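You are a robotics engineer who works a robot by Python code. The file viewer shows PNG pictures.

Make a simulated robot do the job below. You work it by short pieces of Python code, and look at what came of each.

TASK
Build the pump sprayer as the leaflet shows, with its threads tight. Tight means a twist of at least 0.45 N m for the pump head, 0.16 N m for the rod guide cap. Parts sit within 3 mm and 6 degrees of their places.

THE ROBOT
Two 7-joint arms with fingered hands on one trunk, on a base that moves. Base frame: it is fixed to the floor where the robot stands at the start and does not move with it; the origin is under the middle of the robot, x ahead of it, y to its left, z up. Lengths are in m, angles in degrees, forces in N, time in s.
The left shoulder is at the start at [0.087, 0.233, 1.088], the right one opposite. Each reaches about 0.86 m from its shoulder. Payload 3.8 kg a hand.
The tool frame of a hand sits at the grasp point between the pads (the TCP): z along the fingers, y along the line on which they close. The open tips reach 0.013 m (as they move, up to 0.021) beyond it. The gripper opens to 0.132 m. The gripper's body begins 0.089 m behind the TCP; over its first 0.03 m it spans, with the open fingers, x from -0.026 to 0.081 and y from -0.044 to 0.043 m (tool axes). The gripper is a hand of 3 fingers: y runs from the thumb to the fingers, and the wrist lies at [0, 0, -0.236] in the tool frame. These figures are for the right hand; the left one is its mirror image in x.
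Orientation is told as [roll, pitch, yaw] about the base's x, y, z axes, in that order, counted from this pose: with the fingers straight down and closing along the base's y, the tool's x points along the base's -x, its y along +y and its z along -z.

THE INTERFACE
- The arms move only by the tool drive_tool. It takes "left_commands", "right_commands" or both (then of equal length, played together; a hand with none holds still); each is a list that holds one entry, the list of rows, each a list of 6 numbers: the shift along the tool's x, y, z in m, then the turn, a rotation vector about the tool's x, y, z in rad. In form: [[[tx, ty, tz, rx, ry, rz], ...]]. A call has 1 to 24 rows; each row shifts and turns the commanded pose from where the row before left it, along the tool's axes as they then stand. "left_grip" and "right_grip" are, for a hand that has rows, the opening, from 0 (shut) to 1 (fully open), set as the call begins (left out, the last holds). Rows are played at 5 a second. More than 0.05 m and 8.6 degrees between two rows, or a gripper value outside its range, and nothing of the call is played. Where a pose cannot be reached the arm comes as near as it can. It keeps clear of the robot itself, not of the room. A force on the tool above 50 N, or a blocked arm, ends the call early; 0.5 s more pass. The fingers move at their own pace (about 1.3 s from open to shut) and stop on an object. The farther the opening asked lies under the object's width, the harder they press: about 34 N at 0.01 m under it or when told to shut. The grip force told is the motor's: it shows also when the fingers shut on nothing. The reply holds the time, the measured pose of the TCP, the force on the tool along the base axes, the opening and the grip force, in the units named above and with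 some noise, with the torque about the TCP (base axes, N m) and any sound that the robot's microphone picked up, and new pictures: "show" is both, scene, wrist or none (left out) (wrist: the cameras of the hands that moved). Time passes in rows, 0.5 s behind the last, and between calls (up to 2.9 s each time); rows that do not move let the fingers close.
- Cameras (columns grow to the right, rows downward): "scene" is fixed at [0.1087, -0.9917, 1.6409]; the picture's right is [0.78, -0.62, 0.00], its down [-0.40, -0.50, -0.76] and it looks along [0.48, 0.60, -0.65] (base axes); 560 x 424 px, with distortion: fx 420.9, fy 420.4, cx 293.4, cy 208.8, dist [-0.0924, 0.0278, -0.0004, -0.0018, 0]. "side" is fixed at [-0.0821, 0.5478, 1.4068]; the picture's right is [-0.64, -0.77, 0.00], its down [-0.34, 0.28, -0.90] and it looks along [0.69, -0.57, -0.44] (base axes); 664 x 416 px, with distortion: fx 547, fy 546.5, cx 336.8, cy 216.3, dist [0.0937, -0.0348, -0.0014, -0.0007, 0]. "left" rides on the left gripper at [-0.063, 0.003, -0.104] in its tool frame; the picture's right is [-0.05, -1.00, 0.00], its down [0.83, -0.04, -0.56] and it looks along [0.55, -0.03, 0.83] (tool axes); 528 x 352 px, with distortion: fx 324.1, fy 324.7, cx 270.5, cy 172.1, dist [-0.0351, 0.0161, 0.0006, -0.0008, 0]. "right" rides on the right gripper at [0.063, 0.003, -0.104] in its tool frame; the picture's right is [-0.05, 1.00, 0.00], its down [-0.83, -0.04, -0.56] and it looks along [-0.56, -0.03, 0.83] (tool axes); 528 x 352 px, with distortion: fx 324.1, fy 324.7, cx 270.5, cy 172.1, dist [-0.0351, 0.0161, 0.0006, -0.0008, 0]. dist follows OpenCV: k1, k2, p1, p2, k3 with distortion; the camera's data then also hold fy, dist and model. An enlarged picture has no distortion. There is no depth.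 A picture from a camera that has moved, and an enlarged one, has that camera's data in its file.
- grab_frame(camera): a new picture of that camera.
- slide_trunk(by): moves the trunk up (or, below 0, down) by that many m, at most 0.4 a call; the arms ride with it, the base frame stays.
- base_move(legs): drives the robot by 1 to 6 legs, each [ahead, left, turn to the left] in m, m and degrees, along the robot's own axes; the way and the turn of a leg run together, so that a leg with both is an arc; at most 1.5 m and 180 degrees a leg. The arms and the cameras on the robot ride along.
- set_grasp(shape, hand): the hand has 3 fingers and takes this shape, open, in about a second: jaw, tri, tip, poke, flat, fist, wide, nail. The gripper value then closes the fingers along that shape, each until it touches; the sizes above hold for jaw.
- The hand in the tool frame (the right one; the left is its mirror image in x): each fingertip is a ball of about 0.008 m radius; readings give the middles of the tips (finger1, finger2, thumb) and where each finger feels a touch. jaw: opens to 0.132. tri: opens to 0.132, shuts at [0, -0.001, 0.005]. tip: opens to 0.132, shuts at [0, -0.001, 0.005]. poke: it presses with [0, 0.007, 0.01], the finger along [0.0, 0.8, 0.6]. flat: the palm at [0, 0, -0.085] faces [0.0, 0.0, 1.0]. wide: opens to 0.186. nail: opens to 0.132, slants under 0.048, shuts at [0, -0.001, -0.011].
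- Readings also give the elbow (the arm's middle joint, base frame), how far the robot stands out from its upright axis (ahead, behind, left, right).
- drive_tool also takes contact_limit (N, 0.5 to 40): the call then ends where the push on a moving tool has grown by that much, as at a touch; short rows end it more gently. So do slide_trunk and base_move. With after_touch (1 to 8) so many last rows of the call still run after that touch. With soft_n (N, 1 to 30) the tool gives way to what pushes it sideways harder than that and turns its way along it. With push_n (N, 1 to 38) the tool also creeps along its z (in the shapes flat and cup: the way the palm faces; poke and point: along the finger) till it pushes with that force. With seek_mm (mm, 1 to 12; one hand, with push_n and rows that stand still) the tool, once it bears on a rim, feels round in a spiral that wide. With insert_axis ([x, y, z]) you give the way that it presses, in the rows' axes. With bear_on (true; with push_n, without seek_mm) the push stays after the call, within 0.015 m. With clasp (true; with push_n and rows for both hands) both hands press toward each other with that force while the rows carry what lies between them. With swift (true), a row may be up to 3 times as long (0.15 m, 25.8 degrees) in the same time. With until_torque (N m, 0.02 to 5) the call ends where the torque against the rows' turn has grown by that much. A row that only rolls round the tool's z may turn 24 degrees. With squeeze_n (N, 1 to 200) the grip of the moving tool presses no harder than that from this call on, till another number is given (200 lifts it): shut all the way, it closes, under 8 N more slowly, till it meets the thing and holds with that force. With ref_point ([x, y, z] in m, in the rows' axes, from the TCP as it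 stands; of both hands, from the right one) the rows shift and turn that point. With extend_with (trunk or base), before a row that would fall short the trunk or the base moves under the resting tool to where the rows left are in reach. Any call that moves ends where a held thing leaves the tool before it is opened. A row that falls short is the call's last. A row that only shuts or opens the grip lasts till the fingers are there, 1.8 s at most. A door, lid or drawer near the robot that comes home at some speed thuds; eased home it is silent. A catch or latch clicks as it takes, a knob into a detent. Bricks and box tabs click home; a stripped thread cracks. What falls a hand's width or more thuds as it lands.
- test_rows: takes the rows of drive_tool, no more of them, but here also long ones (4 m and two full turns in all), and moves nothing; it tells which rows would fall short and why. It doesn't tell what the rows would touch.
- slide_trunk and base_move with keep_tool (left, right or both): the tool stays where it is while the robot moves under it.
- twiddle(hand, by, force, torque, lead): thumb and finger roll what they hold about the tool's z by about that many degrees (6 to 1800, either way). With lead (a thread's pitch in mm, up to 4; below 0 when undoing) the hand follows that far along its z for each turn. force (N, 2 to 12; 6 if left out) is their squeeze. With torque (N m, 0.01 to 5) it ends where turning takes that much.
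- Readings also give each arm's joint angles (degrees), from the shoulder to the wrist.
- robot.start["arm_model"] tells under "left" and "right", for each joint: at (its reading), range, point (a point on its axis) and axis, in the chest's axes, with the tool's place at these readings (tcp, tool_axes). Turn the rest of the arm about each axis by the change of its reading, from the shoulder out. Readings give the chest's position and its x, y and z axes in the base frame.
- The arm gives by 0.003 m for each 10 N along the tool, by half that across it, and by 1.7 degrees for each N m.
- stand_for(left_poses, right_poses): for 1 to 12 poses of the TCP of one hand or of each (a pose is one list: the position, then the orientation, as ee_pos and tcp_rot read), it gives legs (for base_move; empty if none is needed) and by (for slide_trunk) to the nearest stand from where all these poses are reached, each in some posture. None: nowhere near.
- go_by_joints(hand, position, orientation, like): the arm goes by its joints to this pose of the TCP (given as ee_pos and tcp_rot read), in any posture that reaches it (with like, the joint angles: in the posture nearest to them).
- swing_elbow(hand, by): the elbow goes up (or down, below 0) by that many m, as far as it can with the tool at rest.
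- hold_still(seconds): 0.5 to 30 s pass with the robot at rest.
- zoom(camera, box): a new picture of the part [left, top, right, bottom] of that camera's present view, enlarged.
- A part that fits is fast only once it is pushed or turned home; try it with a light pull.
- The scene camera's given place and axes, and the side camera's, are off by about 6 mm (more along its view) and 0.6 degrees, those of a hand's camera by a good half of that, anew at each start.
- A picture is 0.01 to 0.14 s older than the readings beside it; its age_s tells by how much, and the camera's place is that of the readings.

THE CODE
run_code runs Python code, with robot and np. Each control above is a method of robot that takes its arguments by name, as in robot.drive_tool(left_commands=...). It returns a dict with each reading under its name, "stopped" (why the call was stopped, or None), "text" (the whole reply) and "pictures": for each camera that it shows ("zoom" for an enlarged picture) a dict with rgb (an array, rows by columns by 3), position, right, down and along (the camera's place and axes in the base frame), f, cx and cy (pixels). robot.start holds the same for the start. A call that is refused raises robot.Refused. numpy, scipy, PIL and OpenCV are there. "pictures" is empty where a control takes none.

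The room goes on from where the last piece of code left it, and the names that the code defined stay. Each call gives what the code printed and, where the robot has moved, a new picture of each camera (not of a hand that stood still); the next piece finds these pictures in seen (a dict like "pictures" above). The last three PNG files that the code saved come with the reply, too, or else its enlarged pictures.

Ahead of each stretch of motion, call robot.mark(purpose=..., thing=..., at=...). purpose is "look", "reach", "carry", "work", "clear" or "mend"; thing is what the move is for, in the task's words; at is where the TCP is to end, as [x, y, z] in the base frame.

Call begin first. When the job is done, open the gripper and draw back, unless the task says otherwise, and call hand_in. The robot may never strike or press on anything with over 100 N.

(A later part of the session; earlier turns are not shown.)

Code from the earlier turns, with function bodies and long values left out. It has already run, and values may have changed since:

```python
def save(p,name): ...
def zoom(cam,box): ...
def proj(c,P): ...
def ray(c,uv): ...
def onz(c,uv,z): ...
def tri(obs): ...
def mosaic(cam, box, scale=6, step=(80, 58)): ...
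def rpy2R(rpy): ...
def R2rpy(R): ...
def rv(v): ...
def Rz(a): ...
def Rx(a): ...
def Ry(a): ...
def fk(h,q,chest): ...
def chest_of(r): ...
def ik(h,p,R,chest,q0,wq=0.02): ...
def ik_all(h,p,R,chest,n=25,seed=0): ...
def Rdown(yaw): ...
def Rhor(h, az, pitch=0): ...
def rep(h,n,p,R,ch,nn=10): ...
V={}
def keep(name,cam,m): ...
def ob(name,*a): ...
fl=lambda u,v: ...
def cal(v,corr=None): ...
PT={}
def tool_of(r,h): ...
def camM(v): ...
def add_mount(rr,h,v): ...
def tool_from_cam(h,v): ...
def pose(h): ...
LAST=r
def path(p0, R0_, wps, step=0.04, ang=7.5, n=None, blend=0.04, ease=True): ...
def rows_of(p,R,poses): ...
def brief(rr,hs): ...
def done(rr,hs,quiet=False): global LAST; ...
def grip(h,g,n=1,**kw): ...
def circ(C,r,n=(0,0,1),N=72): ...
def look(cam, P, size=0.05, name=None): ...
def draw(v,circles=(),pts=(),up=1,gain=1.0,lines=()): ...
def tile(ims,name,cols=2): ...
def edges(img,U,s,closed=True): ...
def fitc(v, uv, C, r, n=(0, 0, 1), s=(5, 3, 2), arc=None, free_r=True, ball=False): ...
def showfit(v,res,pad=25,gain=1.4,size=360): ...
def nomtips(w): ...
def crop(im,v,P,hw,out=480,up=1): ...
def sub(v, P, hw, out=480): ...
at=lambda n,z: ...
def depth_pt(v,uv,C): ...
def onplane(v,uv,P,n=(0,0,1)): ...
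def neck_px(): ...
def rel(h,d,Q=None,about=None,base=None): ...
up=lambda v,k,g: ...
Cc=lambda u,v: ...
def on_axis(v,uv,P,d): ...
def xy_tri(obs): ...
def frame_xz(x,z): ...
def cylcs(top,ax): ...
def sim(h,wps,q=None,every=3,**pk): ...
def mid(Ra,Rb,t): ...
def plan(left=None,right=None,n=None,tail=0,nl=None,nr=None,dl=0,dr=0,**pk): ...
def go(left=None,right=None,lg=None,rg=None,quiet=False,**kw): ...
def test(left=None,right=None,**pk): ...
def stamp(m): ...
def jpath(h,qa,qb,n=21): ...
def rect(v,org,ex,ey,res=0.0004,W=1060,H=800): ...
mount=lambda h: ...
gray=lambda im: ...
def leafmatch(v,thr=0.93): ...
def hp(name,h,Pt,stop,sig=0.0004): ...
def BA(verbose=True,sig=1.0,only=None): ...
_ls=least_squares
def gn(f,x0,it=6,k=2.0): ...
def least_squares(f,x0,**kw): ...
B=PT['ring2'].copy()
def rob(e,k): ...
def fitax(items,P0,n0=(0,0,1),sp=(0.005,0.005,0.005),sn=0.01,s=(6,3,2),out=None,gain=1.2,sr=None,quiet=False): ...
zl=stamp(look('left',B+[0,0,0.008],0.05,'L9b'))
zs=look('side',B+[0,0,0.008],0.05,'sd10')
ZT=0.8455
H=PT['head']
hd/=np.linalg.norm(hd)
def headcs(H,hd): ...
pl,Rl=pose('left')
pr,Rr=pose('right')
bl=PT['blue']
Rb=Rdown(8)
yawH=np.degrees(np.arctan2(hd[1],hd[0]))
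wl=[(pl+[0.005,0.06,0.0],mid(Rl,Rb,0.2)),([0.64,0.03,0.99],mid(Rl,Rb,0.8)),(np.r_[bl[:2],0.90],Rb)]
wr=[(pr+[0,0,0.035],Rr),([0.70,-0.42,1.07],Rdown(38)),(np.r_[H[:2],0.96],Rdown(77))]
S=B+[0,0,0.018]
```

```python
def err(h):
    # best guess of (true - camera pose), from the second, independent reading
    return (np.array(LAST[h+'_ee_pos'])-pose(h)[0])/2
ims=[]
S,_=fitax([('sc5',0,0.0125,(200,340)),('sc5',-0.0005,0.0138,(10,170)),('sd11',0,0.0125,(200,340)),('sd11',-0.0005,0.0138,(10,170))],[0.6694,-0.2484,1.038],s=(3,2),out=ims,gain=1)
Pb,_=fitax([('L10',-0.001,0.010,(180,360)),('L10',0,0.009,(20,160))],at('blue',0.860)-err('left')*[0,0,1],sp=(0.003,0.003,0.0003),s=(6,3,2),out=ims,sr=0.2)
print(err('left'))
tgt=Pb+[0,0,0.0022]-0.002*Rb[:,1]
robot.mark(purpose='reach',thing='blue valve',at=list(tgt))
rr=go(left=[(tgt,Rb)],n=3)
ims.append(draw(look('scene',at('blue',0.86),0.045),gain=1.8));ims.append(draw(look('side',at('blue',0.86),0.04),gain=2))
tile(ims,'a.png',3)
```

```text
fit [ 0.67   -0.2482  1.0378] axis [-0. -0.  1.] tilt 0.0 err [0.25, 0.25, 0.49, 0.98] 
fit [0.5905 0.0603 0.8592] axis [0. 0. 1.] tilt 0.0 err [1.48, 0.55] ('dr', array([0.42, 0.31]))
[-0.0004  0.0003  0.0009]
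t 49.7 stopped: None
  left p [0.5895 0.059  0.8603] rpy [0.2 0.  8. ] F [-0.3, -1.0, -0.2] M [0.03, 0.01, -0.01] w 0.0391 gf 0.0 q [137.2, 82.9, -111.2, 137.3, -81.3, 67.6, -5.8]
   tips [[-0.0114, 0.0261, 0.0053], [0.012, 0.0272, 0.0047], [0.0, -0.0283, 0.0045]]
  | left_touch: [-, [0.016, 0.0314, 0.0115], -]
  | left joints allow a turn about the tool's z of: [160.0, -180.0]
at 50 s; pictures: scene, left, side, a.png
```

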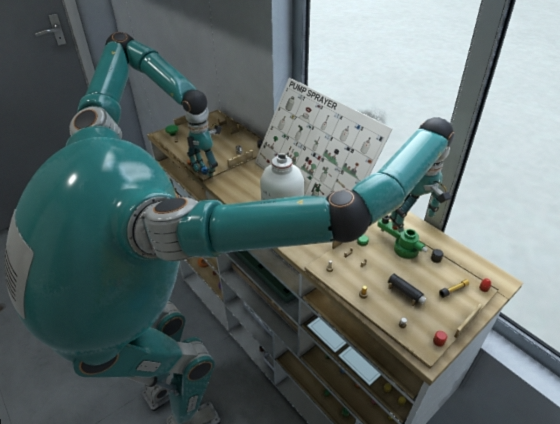

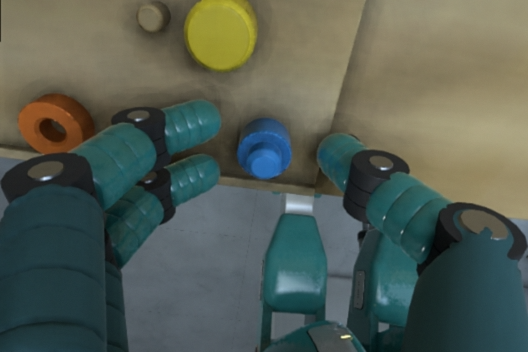

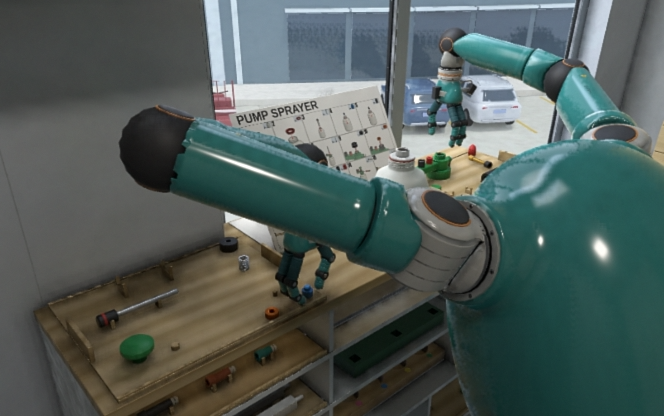

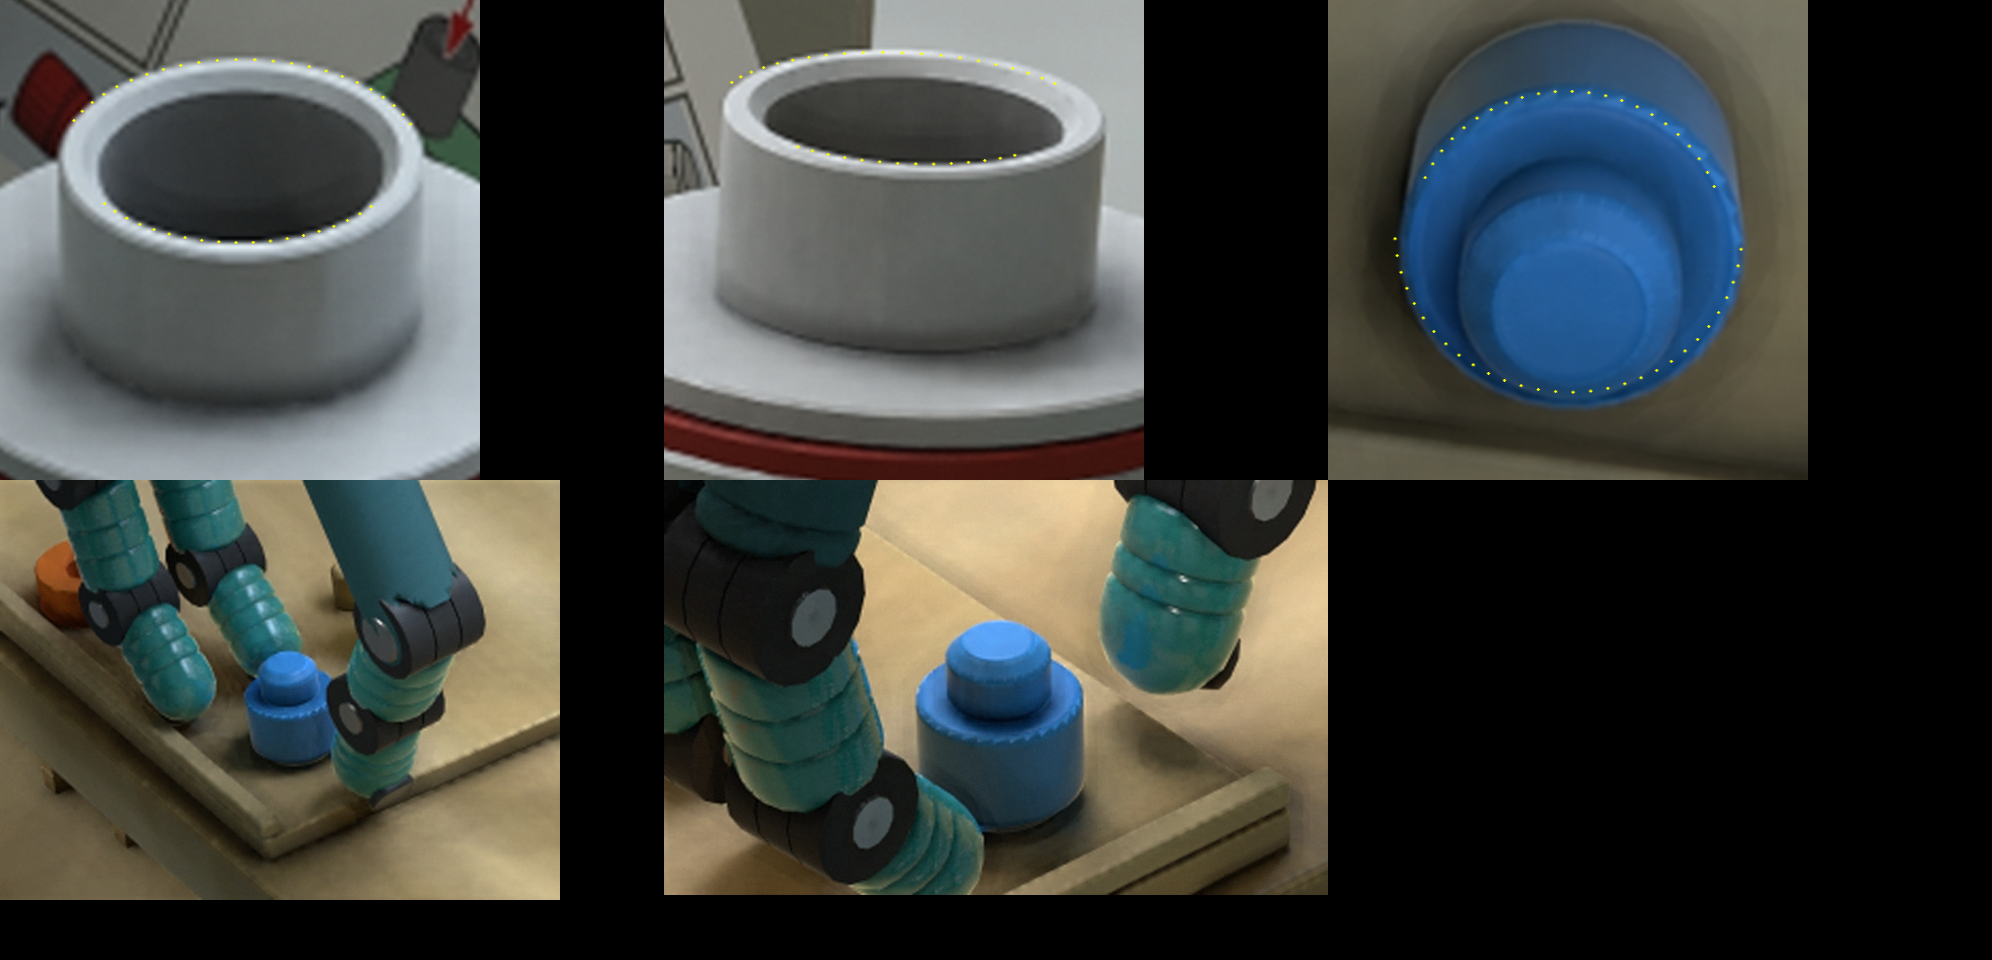

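```python
rr=grip('left',0.0,squeeze_n=8)
z=stamp(look('left',at('blue',0.86),0.03,'L11'))
tile([draw(z,gain=1.5,up=1.5),draw(look('side',at('blue',0.86),0.04),gain=2)],'a.png')
```

```text
t 51.5 stopped: None
  left p [0.5895 0.059  0.8606] rpy [ 0.2 -0.   8. ] F [-0.4, 0.3, 0.3] M [0.04, 0.01, -0.02] w 0.0129 gf 4.8 q [137.3, 83.0, -111.2, 137.3, -81.3, 67.6, -5.7]
   tips [[-0.0114, 0.014, 0.0046], [0.0121, 0.013, 0.0057], [-0.0005, -0.0159, 0.0037]]
  | left_mean force: [-0.02, 0.1, 0.18]
  | left_touch: [[-0.0062, 0.009, 0.0054], [0.0072, 0.0079, 0.0049], [-0.0003, -0.0087, 0.0041]]
  | right_mean force: [0.0, -0.45, -0.12]
  | left joints allow a turn about the tool's z of: [160.0, -180.0]
at 51 s; pictures: scene, left, side, a.png
```

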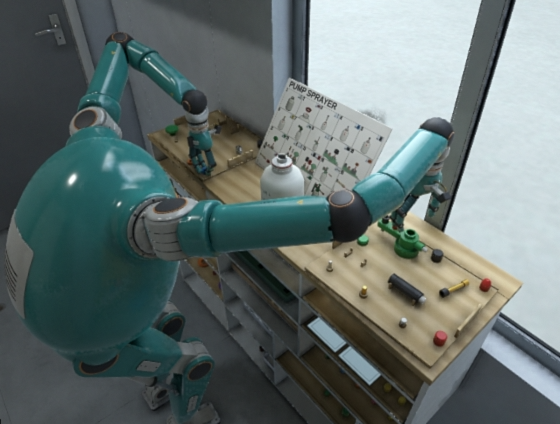

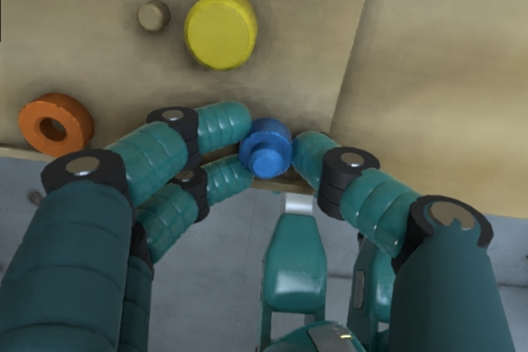

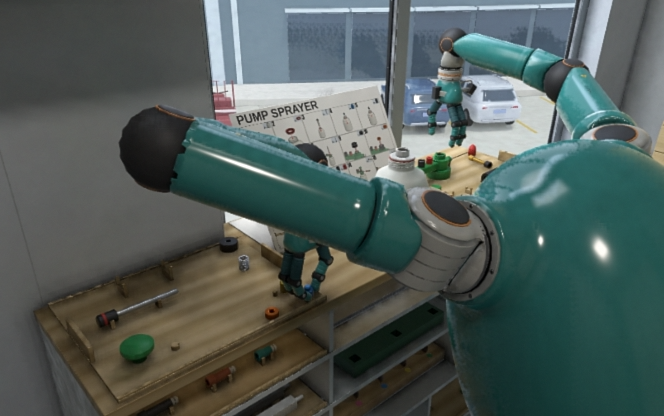

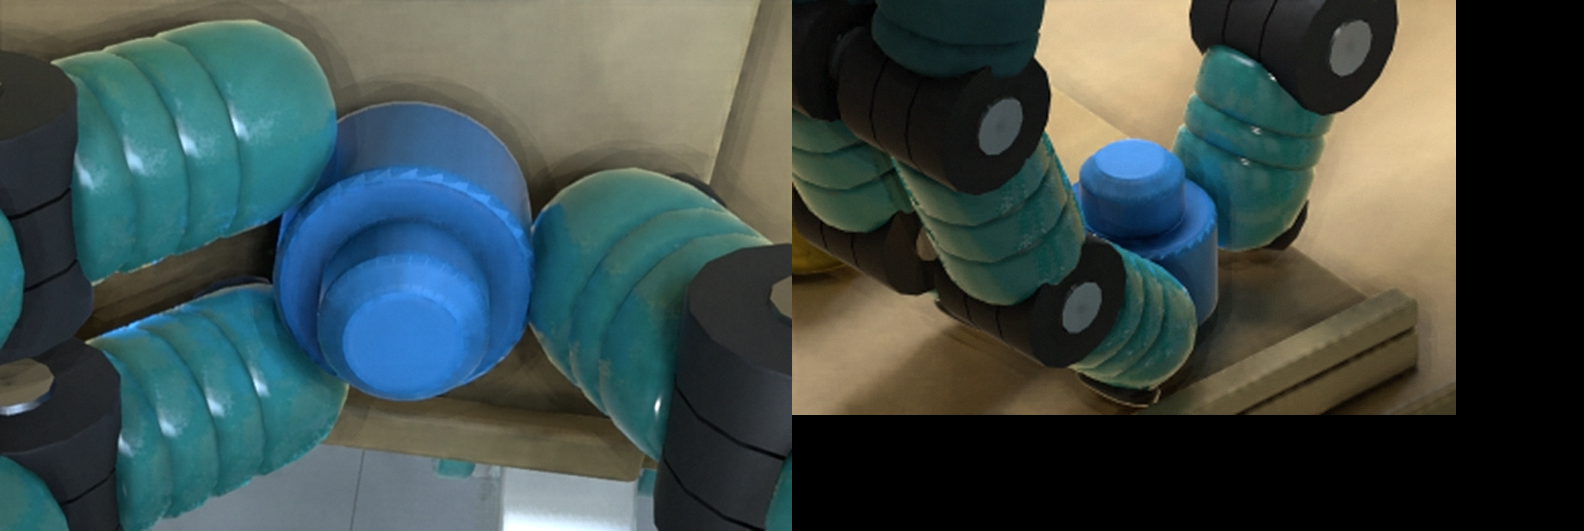

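```python
def carry_to_top(h,xy,z,R,lift=0.05,high=0.02,side=0.03):
    p,_=pose(h);tg=np.r_[xy,z];d=np.r_[(p-tg)[:2],0];L=np.linalg.norm(d);d/=L
    w=[(p+[0,0,lift],pose(h)[1]),(tg+d*min(0.15,L*0.5)+[0,0,high*0.5],mid(pose(h)[1],R,0.7)),(tg+d*side+[0,0,high],R),(tg,R)]
    return w
S=np.array([0.6697,-0.2484,1.0378])
offb=np.array([0.0,0.001,0.0158])
w=carry_to_top('left',(S-Rb@offb)[:2],S[2]+offb[2]+0.014,Rb)
t=test(left=w)
robot.mark(purpose='carry',thing='blue valve',at=list(S+[0,0,0.013]))
rr=go(left=w)
def views(P,names=('scene','side'),hw=0.04):
    return {n:look(n,P,hw) for n in names}
zl=stamp(look('left',S+[0,0,0.01],0.035,'L12'));Z=views(S+[0,0,0.015])
p,R=pose('left');Pb=p+R@offb
cs=[(S,0.0125),(Pb+[0,0,0.002],0.010),(Pb+[0,0,0.0145],0.010),(Pb+[0,0,0.022],0.0045)]
tile([draw(zl,cs,up=1.5),draw(Z['scene'],cs,up=1.3,gain=1.3),draw(Z['side'],cs,up=1.2)],'a.png')
```

```text
13 rows; every row is in reach
left fingertips at the last pose, as now bent (base frame): [[0.681, -0.233, 1.065], [0.657, -0.237, 1.065], [0.673, -0.264, 1.066]]
t 54.6 stopped: None
  left p [ 0.6709 -0.2479  1.0699] rpy [0.1 0.1 8.1] F [0.1, -0.5, -0.2] M [-0.02, 0.0, 0.03] w 0.0128 gf 8.6 q [151.7, 28.7, -89.2, 72.8, -53.4, 92.2, -7.2]
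   tips [[-0.0123, 0.0129, 0.0048], [0.0115, 0.0129, 0.0048], [-0.0003, -0.0151, 0.0039]]
  | left_touch: [[-0.0072, 0.0085, 0.0052], [0.0065, 0.0084, 0.0054], [-0.0001, -0.0087, 0.0042]]
  | left joints allow a turn about the tool's z of: [170.0, -190.0]
at 55 s; pictures: scene, left, side, a.png
```

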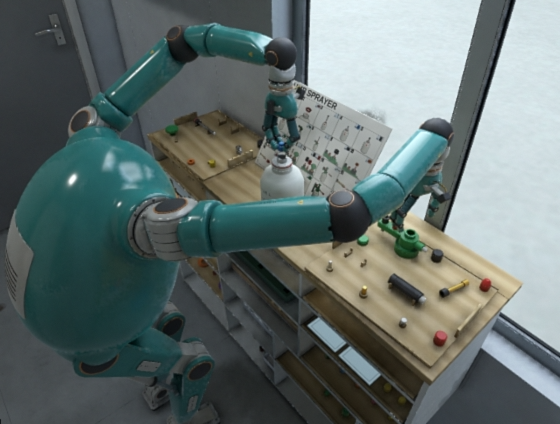

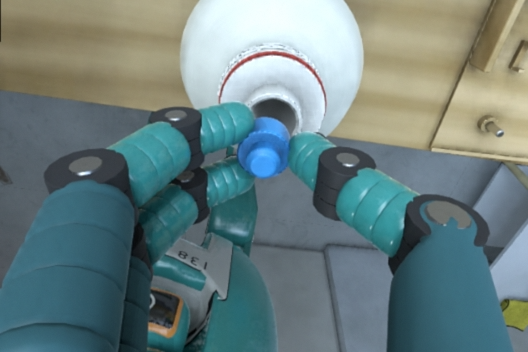

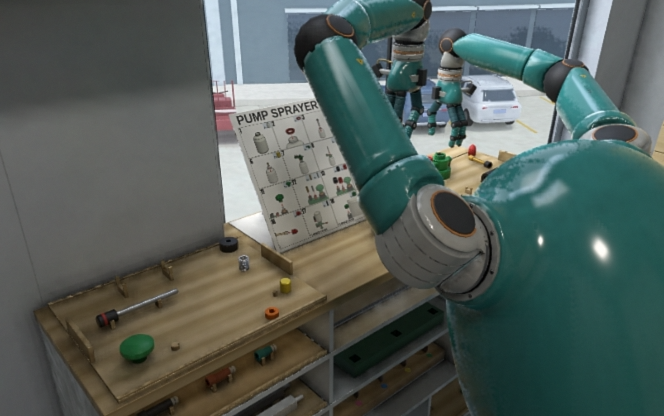

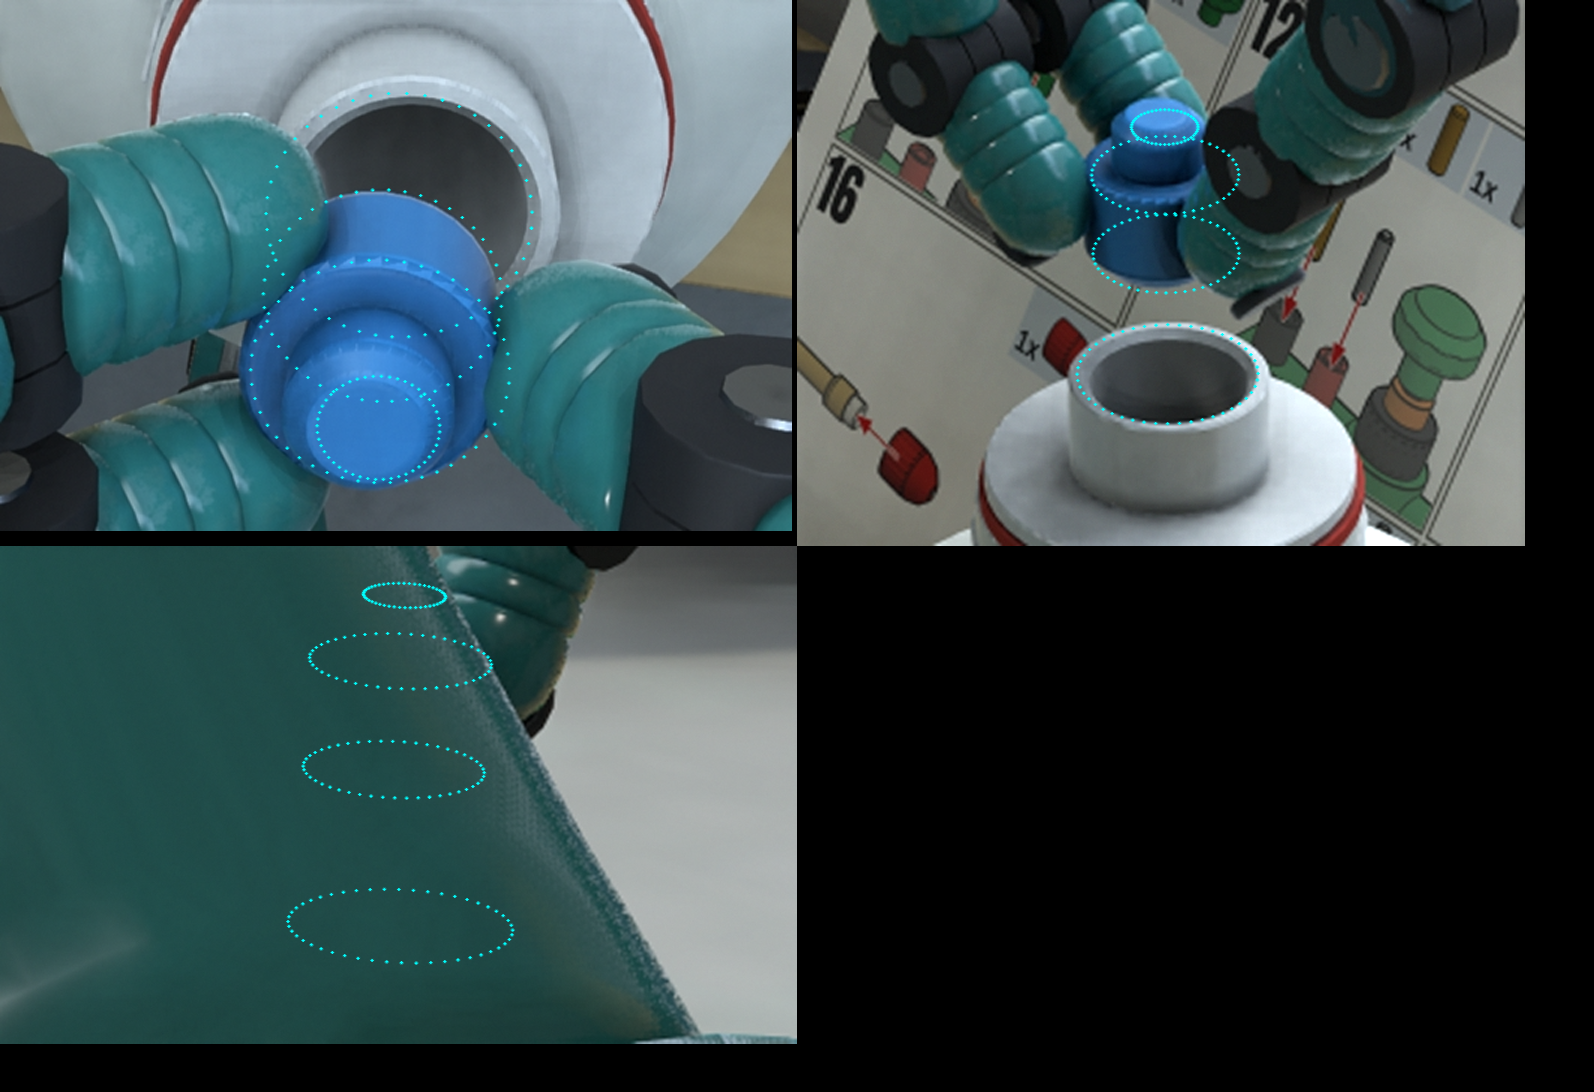

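```python
def shift3(v,uv,P):
    # metric shift, across the view ray, from the model point P to where it is seen
    c=cal(v);d=ray(c,uv);P=np.array(P);q=c['position']+d*((P-c['position'])@d);return q-P,d
def relsolve(obs,prior=0.003):
    # obs: (view, uv of part, model part point, uv of target, model target point) -> correction to (part - target)
    A=[np.eye(3)/prior];b=[np.zeros(3)]
    for v,ua,Pa,ub,Pb_ in obs:
        sa,d=shift3(v,ua,Pa);sb,_=shift3(v,ub,Pb_);vv=V[v] if isinstance(v,str) else v
        sg=0.0003;M=np.eye(3)-np.outer(d,d);A.append(M/sg);b.append(M@(sa-sb)/sg)
    A=np.vstack(A);b=np.concatenate(b);x=np.linalg.lstsq(A,b,rcond=None)[0]
    print('rel corr mm',(x*1000).round(1),'resid mm',((A@x-b)[3:]*0.3).round(1));return x
FI=[]
def fc(v,P,r_,arc=None,n=(0,0,1),s=(10,5,2),duv=(0,0),gain=1.3,free_r=False):
    uv=proj(cal(v),P)[0]+duv
    res=fitc(v,uv,P,r_,n=n,arc=arc,s=s,free_r=free_r);FI.append(showfit(v,res,gain=gain,size=330));return res[0]
def fishow(name='a.png',extra=(),cols=5):
    tile(FI+list(extra),name,cols);FI.clear()
Pn=Pb+[0,0,0.0205];Pc_=Pb+[0,0,0.002];Sb=S-[0,0,0.0012]
o=[(zl,fc(zl,Pc_,0.010,(20,120),duv=(-5,0),s=(4,2)),Pc_,fc(zl,Sb,0.011,(-10,140),duv=(7,-3),s=(4,2)),Sb),
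   (Z['scene'],fc(Z['scene'],Pn,0.006,(0,180),duv=(-7,-5),s=(4,2)),Pn,fc(Z['scene'],S,0.0138,(10,170),s=(3,2)),S)]
x=relsolve(o);print('part-target',Pb+x-S);fishow()
```

```text
rel corr mm [-0.3  1.5  1.9] resid mm [ 0. -0. -0. -0.  0. -0.]
part-target [0.0008 0.003  0.0182]
at 55 s; pictures: a.png
```

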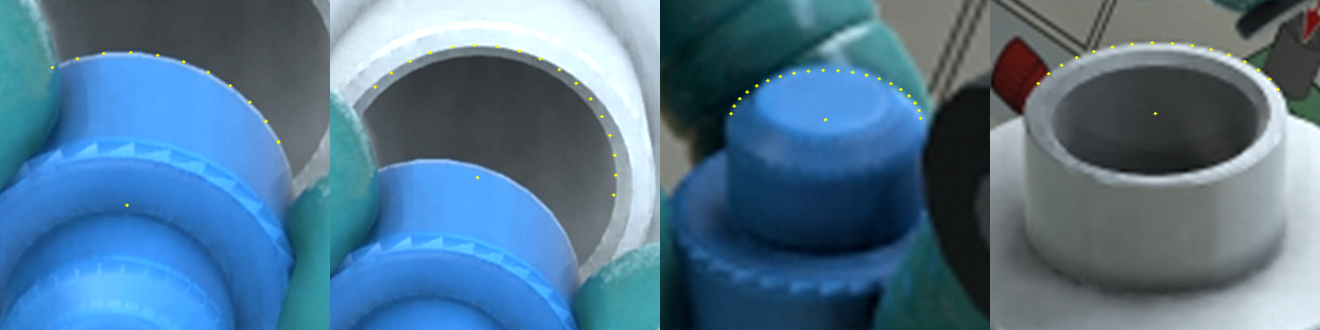

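```python
rr=go(left=[rel('left',[-0.0007,-0.0028,-0.0145])],n=2)
zl=stamp(look('left',S+[0,0,0.005],0.035,'L12'));Z=views(S+[0,0,0.008],('scene',))
p,R=pose('left');offb=np.array([0.0,0.0016,0.0152]);Pb=p+R@offb;print(Pb-S)
cs=[(S,0.0122),(Pb+[0,0,0.002],0.010),(Pb+[0,0,0.022],0.0045)]
tile([draw(zl,cs,up=1.6),draw(Z['scene'],cs,up=1.5,gain=1.3)],'a.png')
```

```text
t 55.5 stopped: None
  left p [ 0.6714 -0.2509  1.0578] rpy [ 0. -0.  8.] F [0.3, 0.6, 0.2] M [0.0, -0.01, 0.01] w 0.0137 gf 7.7 q [150.7, 28.4, -89.5, 74.3, -54.2, 90.5, -6.2]
   tips [[-0.0123, 0.0129, 0.0048], [0.0118, 0.0134, 0.0058], [0.0008, -0.0147, 0.0027]]
  | left_touch: [[-0.0073, 0.0088, 0.0055], [0.0067, 0.0081, 0.0047], [-0.0003, -0.008, 0.0034]]
  | left joints allow a turn about the tool's z of: [170.0, -190.0]
[ 0.0014 -0.0009  0.0048]
at 55 s; pictures: scene, left, side, a.png
```

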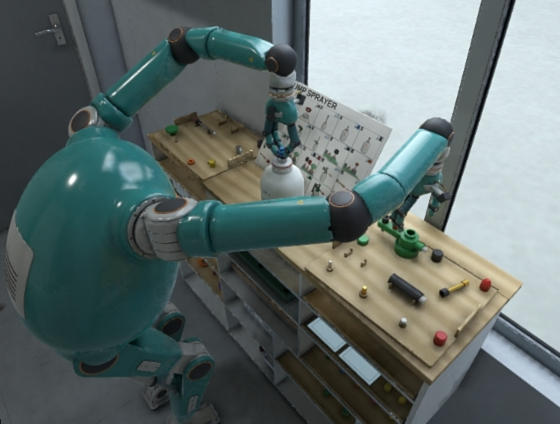

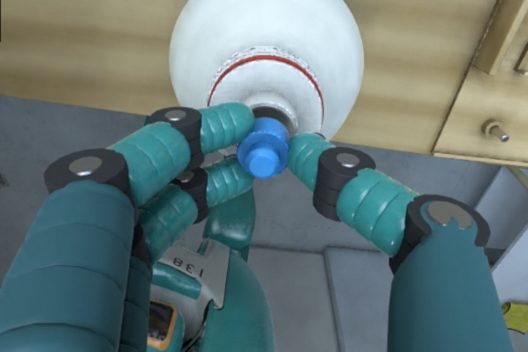

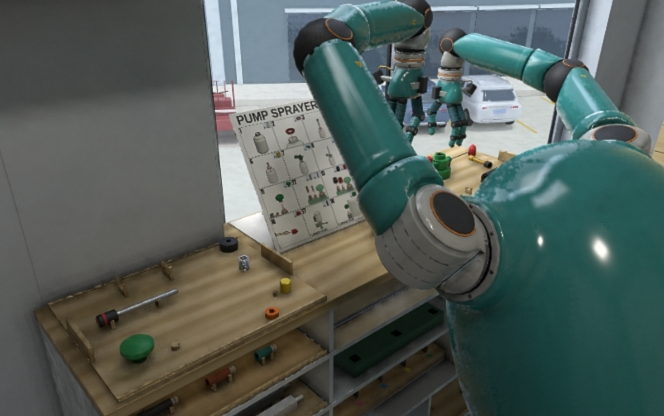

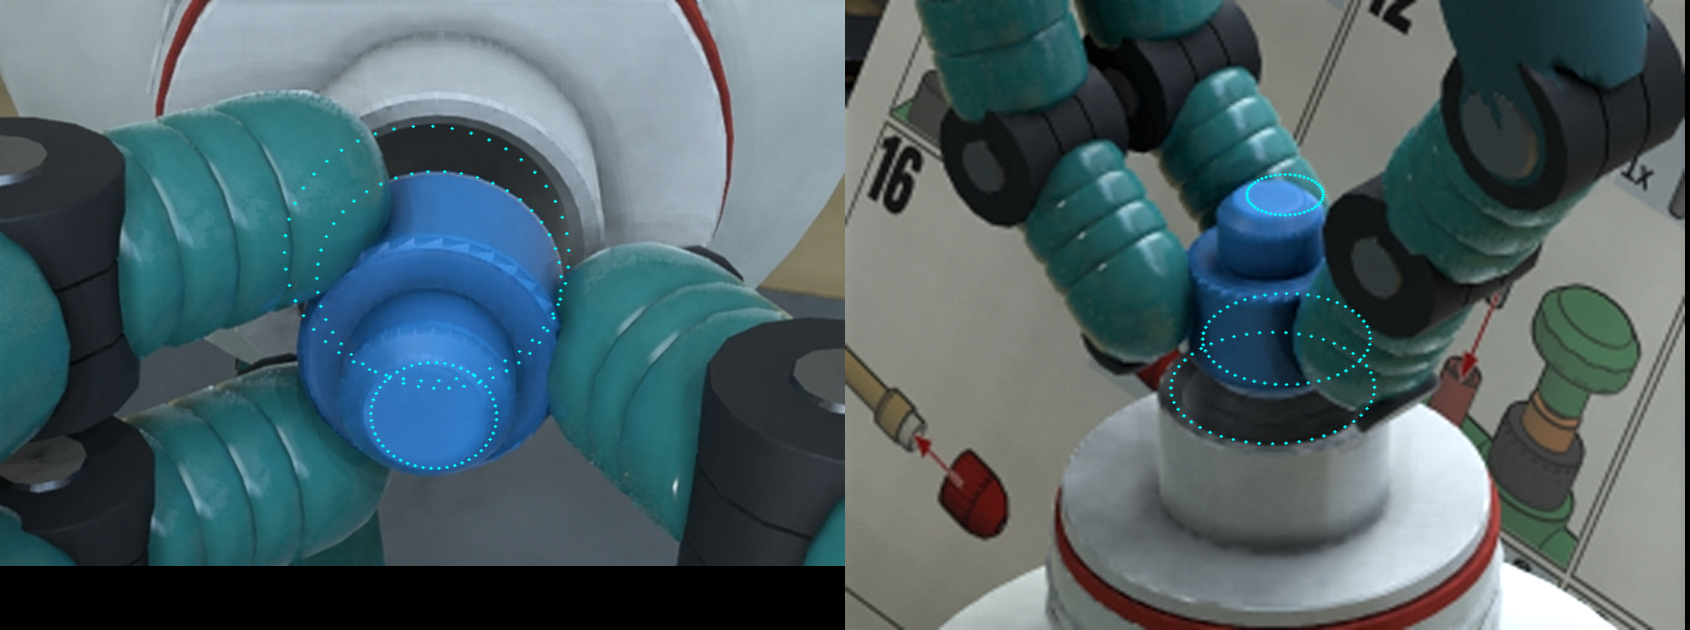

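```python
rr=go(left=[rel('left',[-0.0002,-0.0001,-0.009])],n=3,ease=False,contact_limit=2.5)
zl=stamp(look('left',S+[0,0,0.005],0.035));Z=views(S+[0,0,0.008],('scene',))
tile([draw(zl,[],up=1.6),draw(Z['scene'],[],up=1.5,gain=1.3)],'a.png')
```

```text
t 56.6 stopped: stopped in row 3 (left hand): the force on the tool changed by as much as was asked; the commanded pose now lies on the row's line, as far along as the tool got
  left p [ 0.6696 -0.2525  1.0514] rpy [-0.1 -0.   8.1] F [-0.4, -0.2, 0.0] M [0.01, -0.01, -0.01] w 0.0139 gf 8.2 q [150.4, 28.4, -89.5, 74.9, -54.5, 90.0, -5.8]
   tips [[-0.0123, 0.0129, 0.0048], [0.0116, 0.0119, 0.0037], [0.0008, -0.0147, 0.0027]]
  | left_touch: [[-0.0084, 0.0083, 0.0061], [0.0066, 0.0073, 0.0036], [0.0006, -0.0082, 0.0036]]
  | left joints allow a turn about the tool's z of: [170.0, -190.0]
  | stopped in row 3 (left hand): the force on the tool changed by as much as was asked; the commanded pose now lies on the row's line, as far along as the tool got
at 57 s; pictures: scene, left, side, a.png
```

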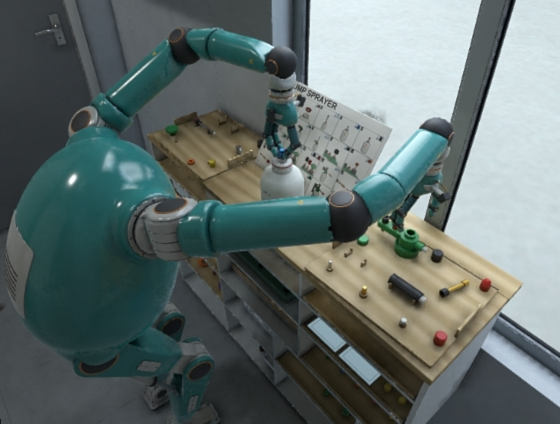

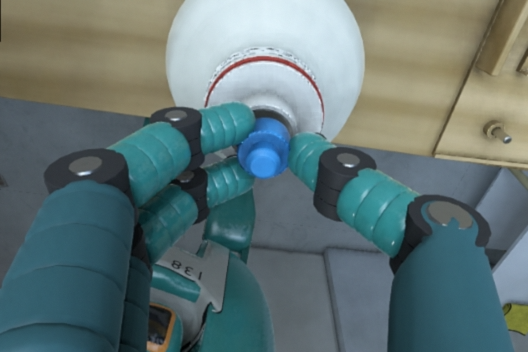

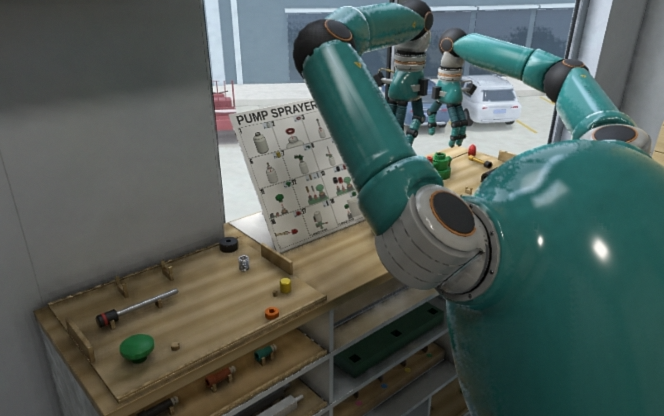

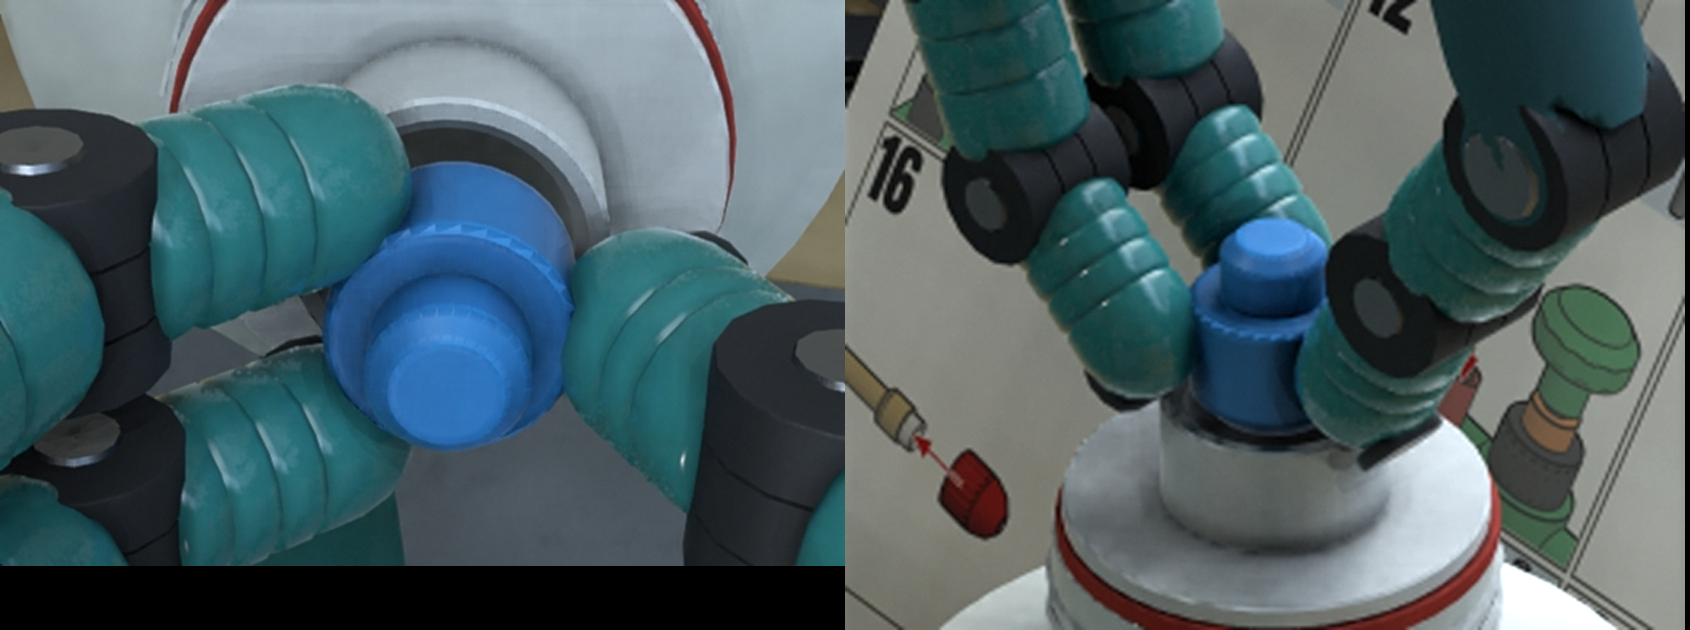

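```python
robot.mark(purpose='clear',thing='blue valve',at=list(pose('left')[0]))
rr=grip('left',0.26)
zl=stamp(look('left',S+[0,0,0.0],0.035));Z=views(S+[0,0,0.008],('scene',))
tile([draw(zl,[],up=1.6,gain=1.3),draw(Z['scene'],[],up=1.5,gain=1.3)],'a.png')
```

```text
t 57.8 stopped: None
  left p [ 0.6698 -0.2525  1.051 ] rpy [-0.1  0.   8.1] F [0.4, 0.2, 0.2] M [0.0, 0.04, 0.0] w 0.0358 gf 0.2 q [150.3, 28.4, -89.5, 74.9, -54.5, 89.9, -5.8]
   tips [[-0.0117, 0.0259, 0.0049], [0.0111, 0.0249, 0.0038], [0.0005, -0.026, 0.0037]]
  | left_mean force: [0.19, 0.1, 0.25]
  | right_mean force: [0.03, 0.09, 0.07]
  | left joints allow a turn about the tool's z of: [170.0, -190.0]
  | heard: thud
at 58 s; pictures: scene, left, side, a.png
```

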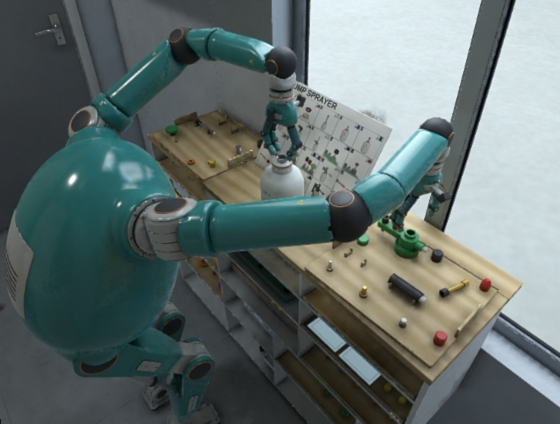

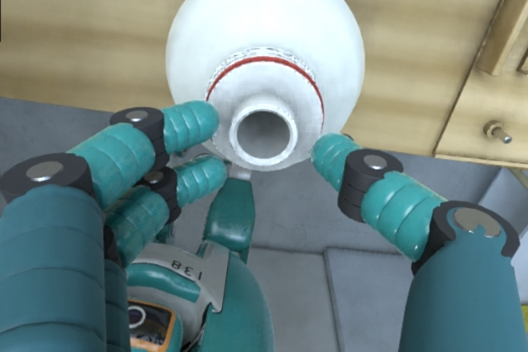

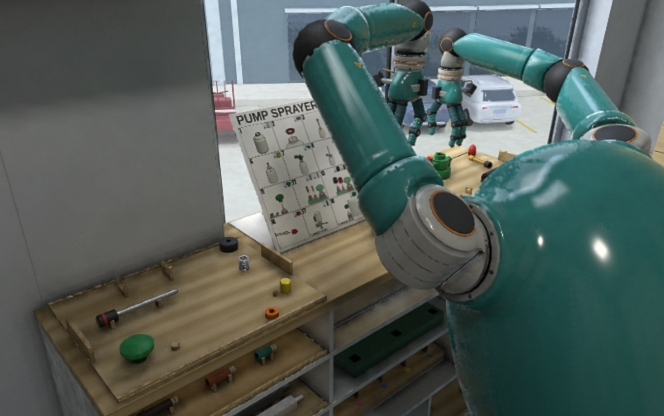

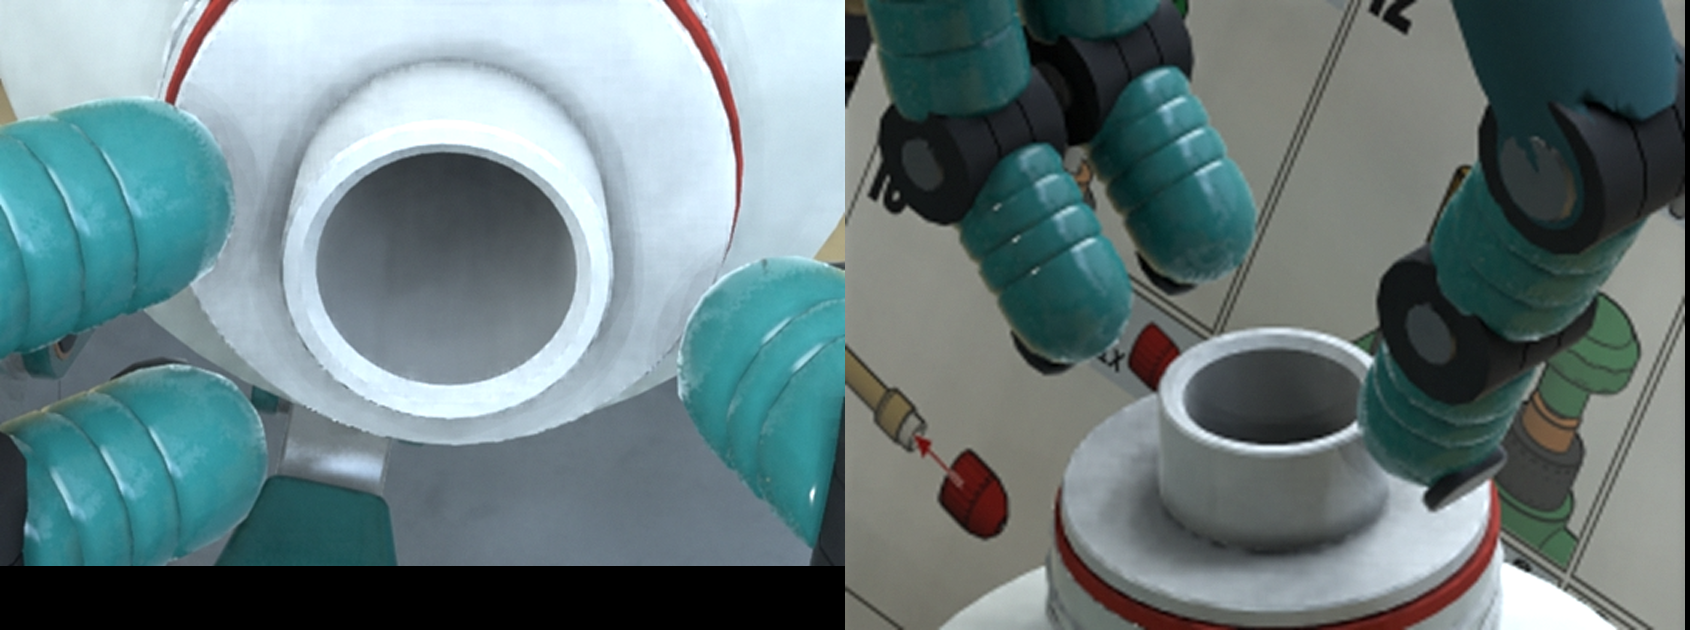

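```python
def leave_to(h,tg,R,lift=0.025,above=0.04):
    p,R0_=pose(h);tg=np.array(tg);d=np.r_[(tg-p)[:2],0];L=np.linalg.norm(d);d/=L
    return [(p+[0,0,lift],R0_),(p+d*min(0.12,0.4*L)+[0,0,lift*0.8],mid(R0_,R,0.35)),(tg+[0,0,above]-0.01*d,R),(tg,R)]
sp_=PT['spring'];Rs=Rdown(5)
w=leave_to('left',np.r_[sp_[:2],0.90],Rs,above=0.05)
t=test(left=w)
robot.mark(purpose='reach',thing='spring',at=[sp_[0],sp_[1],0.869])
rr=go(left=w,lg=0.28)
z=stamp(look('left',sp_,0.03,'L13'));ims=[]
Ps,_=fitax([('L13',-0.0003,0.010,(150,390)),('L13',0,0.0075,(20,160))],sp_-err('left')*[0,0,1],sp=(0.003,0.003,0.0003),s=(8,4,2),out=ims,sr=0.3)
tile(ims+[draw(z,[(sp_,0.01)],gain=1.4),draw(look('scene',sp_,0.09),gain=1.6)],'a.png',3)
```

```text
13 rows; every row is in reach
left fingertips at the last pose, as now bent (base frame): [[0.757, 0.126, 0.895], [0.734, 0.123, 0.895], [0.75, 0.073, 0.896]]
t 60.8 stopped: None
  left p [0.7479 0.0991 0.8992] rpy [-0. -0.  5.] F [-0.1, -0.6, 0.1] M [0.01, -0.03, -0.01] w 0.0388 gf 0.0 q [129.1, 76.2, -99.8, 101.1, -72.7, 78.5, -37.0]
   tips [[-0.0117, 0.0277, 0.005], [0.0116, 0.0266, 0.0052], [-0.0001, -0.0273, 0.0042]]
  | left joints allow a turn about the tool's z of: [130.0, -210.0]
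fit [0.7451 0.099  0.8692] axis [0. 0. 1.] tilt 0.0 err [0.23, 0.24] ('dr', array([-0.43,  0.14]))
at 61 s; pictures: scene, left, side, a.png
```

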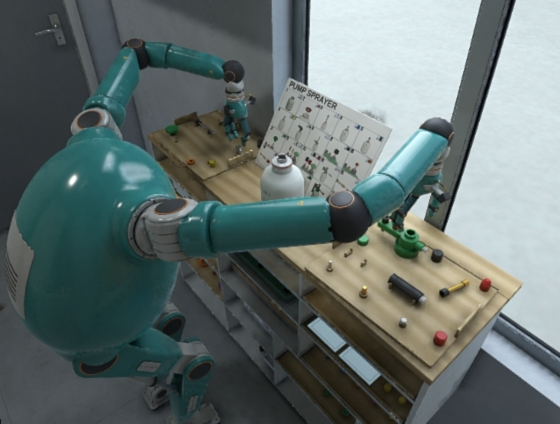

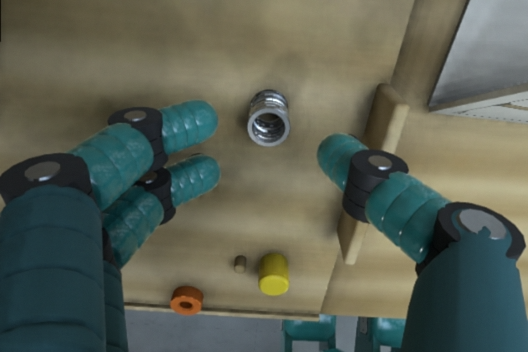

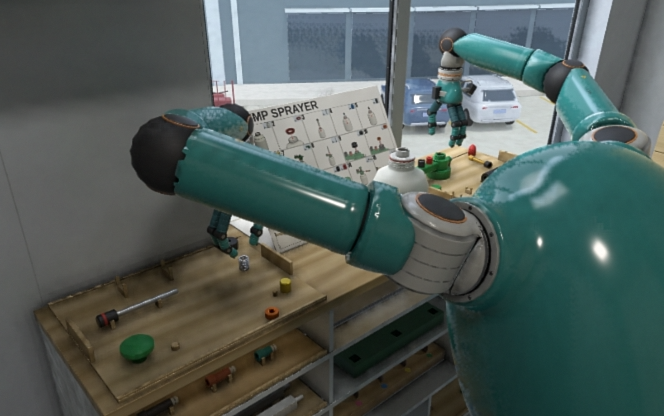

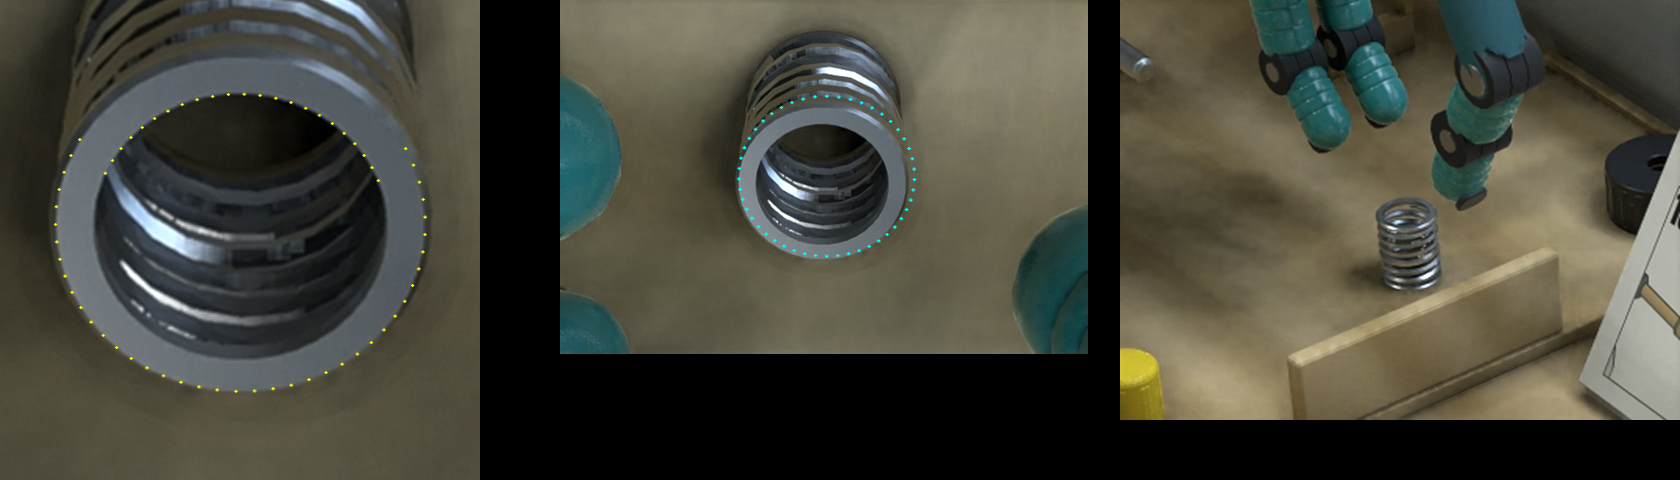

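```python
def touches(rr,h):
    t=rr.get(h+'_touch');return [x for x in (t or []) if x is not None and not isinstance(x,str)]
def centre_from_tips(rr,h,r_):
    T=np.array(rr[h+'_fingertips'])[:,:2]
    return _ls(lambda x:np.linalg.norm(T-x[:2],axis=1)-(r_+x[2])-np.array([0.0076,0.0076,0.0086]),[0,0.001,0]).x
tgt=Ps+[0,0,-0.0003]-0.0018*Rs[:,1]
rr=go(left=[(tgt,Rs)],n=3,quiet=True)
rr=grip('left',0.0,squeeze_n=8)
if len(touches(rr,'left'))==3:
    c=centre_from_tips(rr,'left',0.0097);print(c)
    offs=np.array([c[0],c[1],pose('left')[0][2]+err('left')[2]-ZT]);print(offs)
    w=carry_to_top('left',(S-Rs@offs)[:2],S[2]+offs[2]+0.008,Rs,lift=0.06)
    w[1]=(w[1][0]+[-0.01,0,0],w[1][1])
    robot.mark(purpose='carry',thing='spring',at=list(S+[0,0,0.015]))
    rr=go(left=w)
    zl=stamp(look('left',S+[0,0,0.01],0.035,'L12'));Z=views(S+[0,0,0.015],('scene',))
    p,R=pose('left');Pb=p+R@offs;print(Pb-S)
    cs=[(S,0.0122),(Pb,0.0097),(Pb+[0,0,0.0233],0.0097)]
    tile([draw(zl,cs,up=1.6),draw(Z['scene'],cs,up=1.5,gain=1.3)],'a.png')
```

```text
t 63.9 stopped: None
  left p [0.7464 0.0959 0.8688] rpy [-0. -0.  5.] F [1.0, 0.5, 0.1] M [-0.01, 0.02, 0.02] w 0.0125 gf 5.8 q [126.0, 75.5, -100.4, 102.6, -75.2, 75.1, -35.3]
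   tips [[-0.0118, 0.0154, 0.0054], [0.0116, 0.0143, 0.005], [-0.0011, -0.0142, 0.0047]]
  | left_mean force: [0.08, 0.16, -0.2]
  | left_touch: [[-0.0076, 0.0098, 0.0047], [0.0055, 0.0101, 0.0054], [-0.0012, -0.006, 0.004]]
  | right_mean force: [-0.01, -0.05, 0.07]
  | left joints allow a turn about the tool's z of: [130.0, -210.0]
[-0.0006  0.0033 -0.0008]
[-0.0006  0.0033  0.0234]
t 67.0 stopped: None
  left p [ 0.667  -0.2494  1.0687] rpy [-0.  -0.2  5. ] F [0.1, -1.0, 0.3] M [0.0, -0.01, -0.03] w 0.0116 gf 8.5 q [151.5, 28.7, -88.5, 73.7, -53.8, 92.1, -9.2]
   tips [[-0.0118, 0.0154, 0.0054], [0.012, 0.0132, 0.0053], [-0.0002, -0.0139, 0.0039]]
  | left_touch: [[-0.0083, 0.0103, 0.005], [0.0064, 0.0095, 0.0053], [-0.0009, -0.0054, 0.0043]]
  | left joints allow a turn about the tool's z of: [170.0, -190.0]
[-0.0023  0.0024  0.0075]
at 67 s; pictures: scene, left, side, a.png
```

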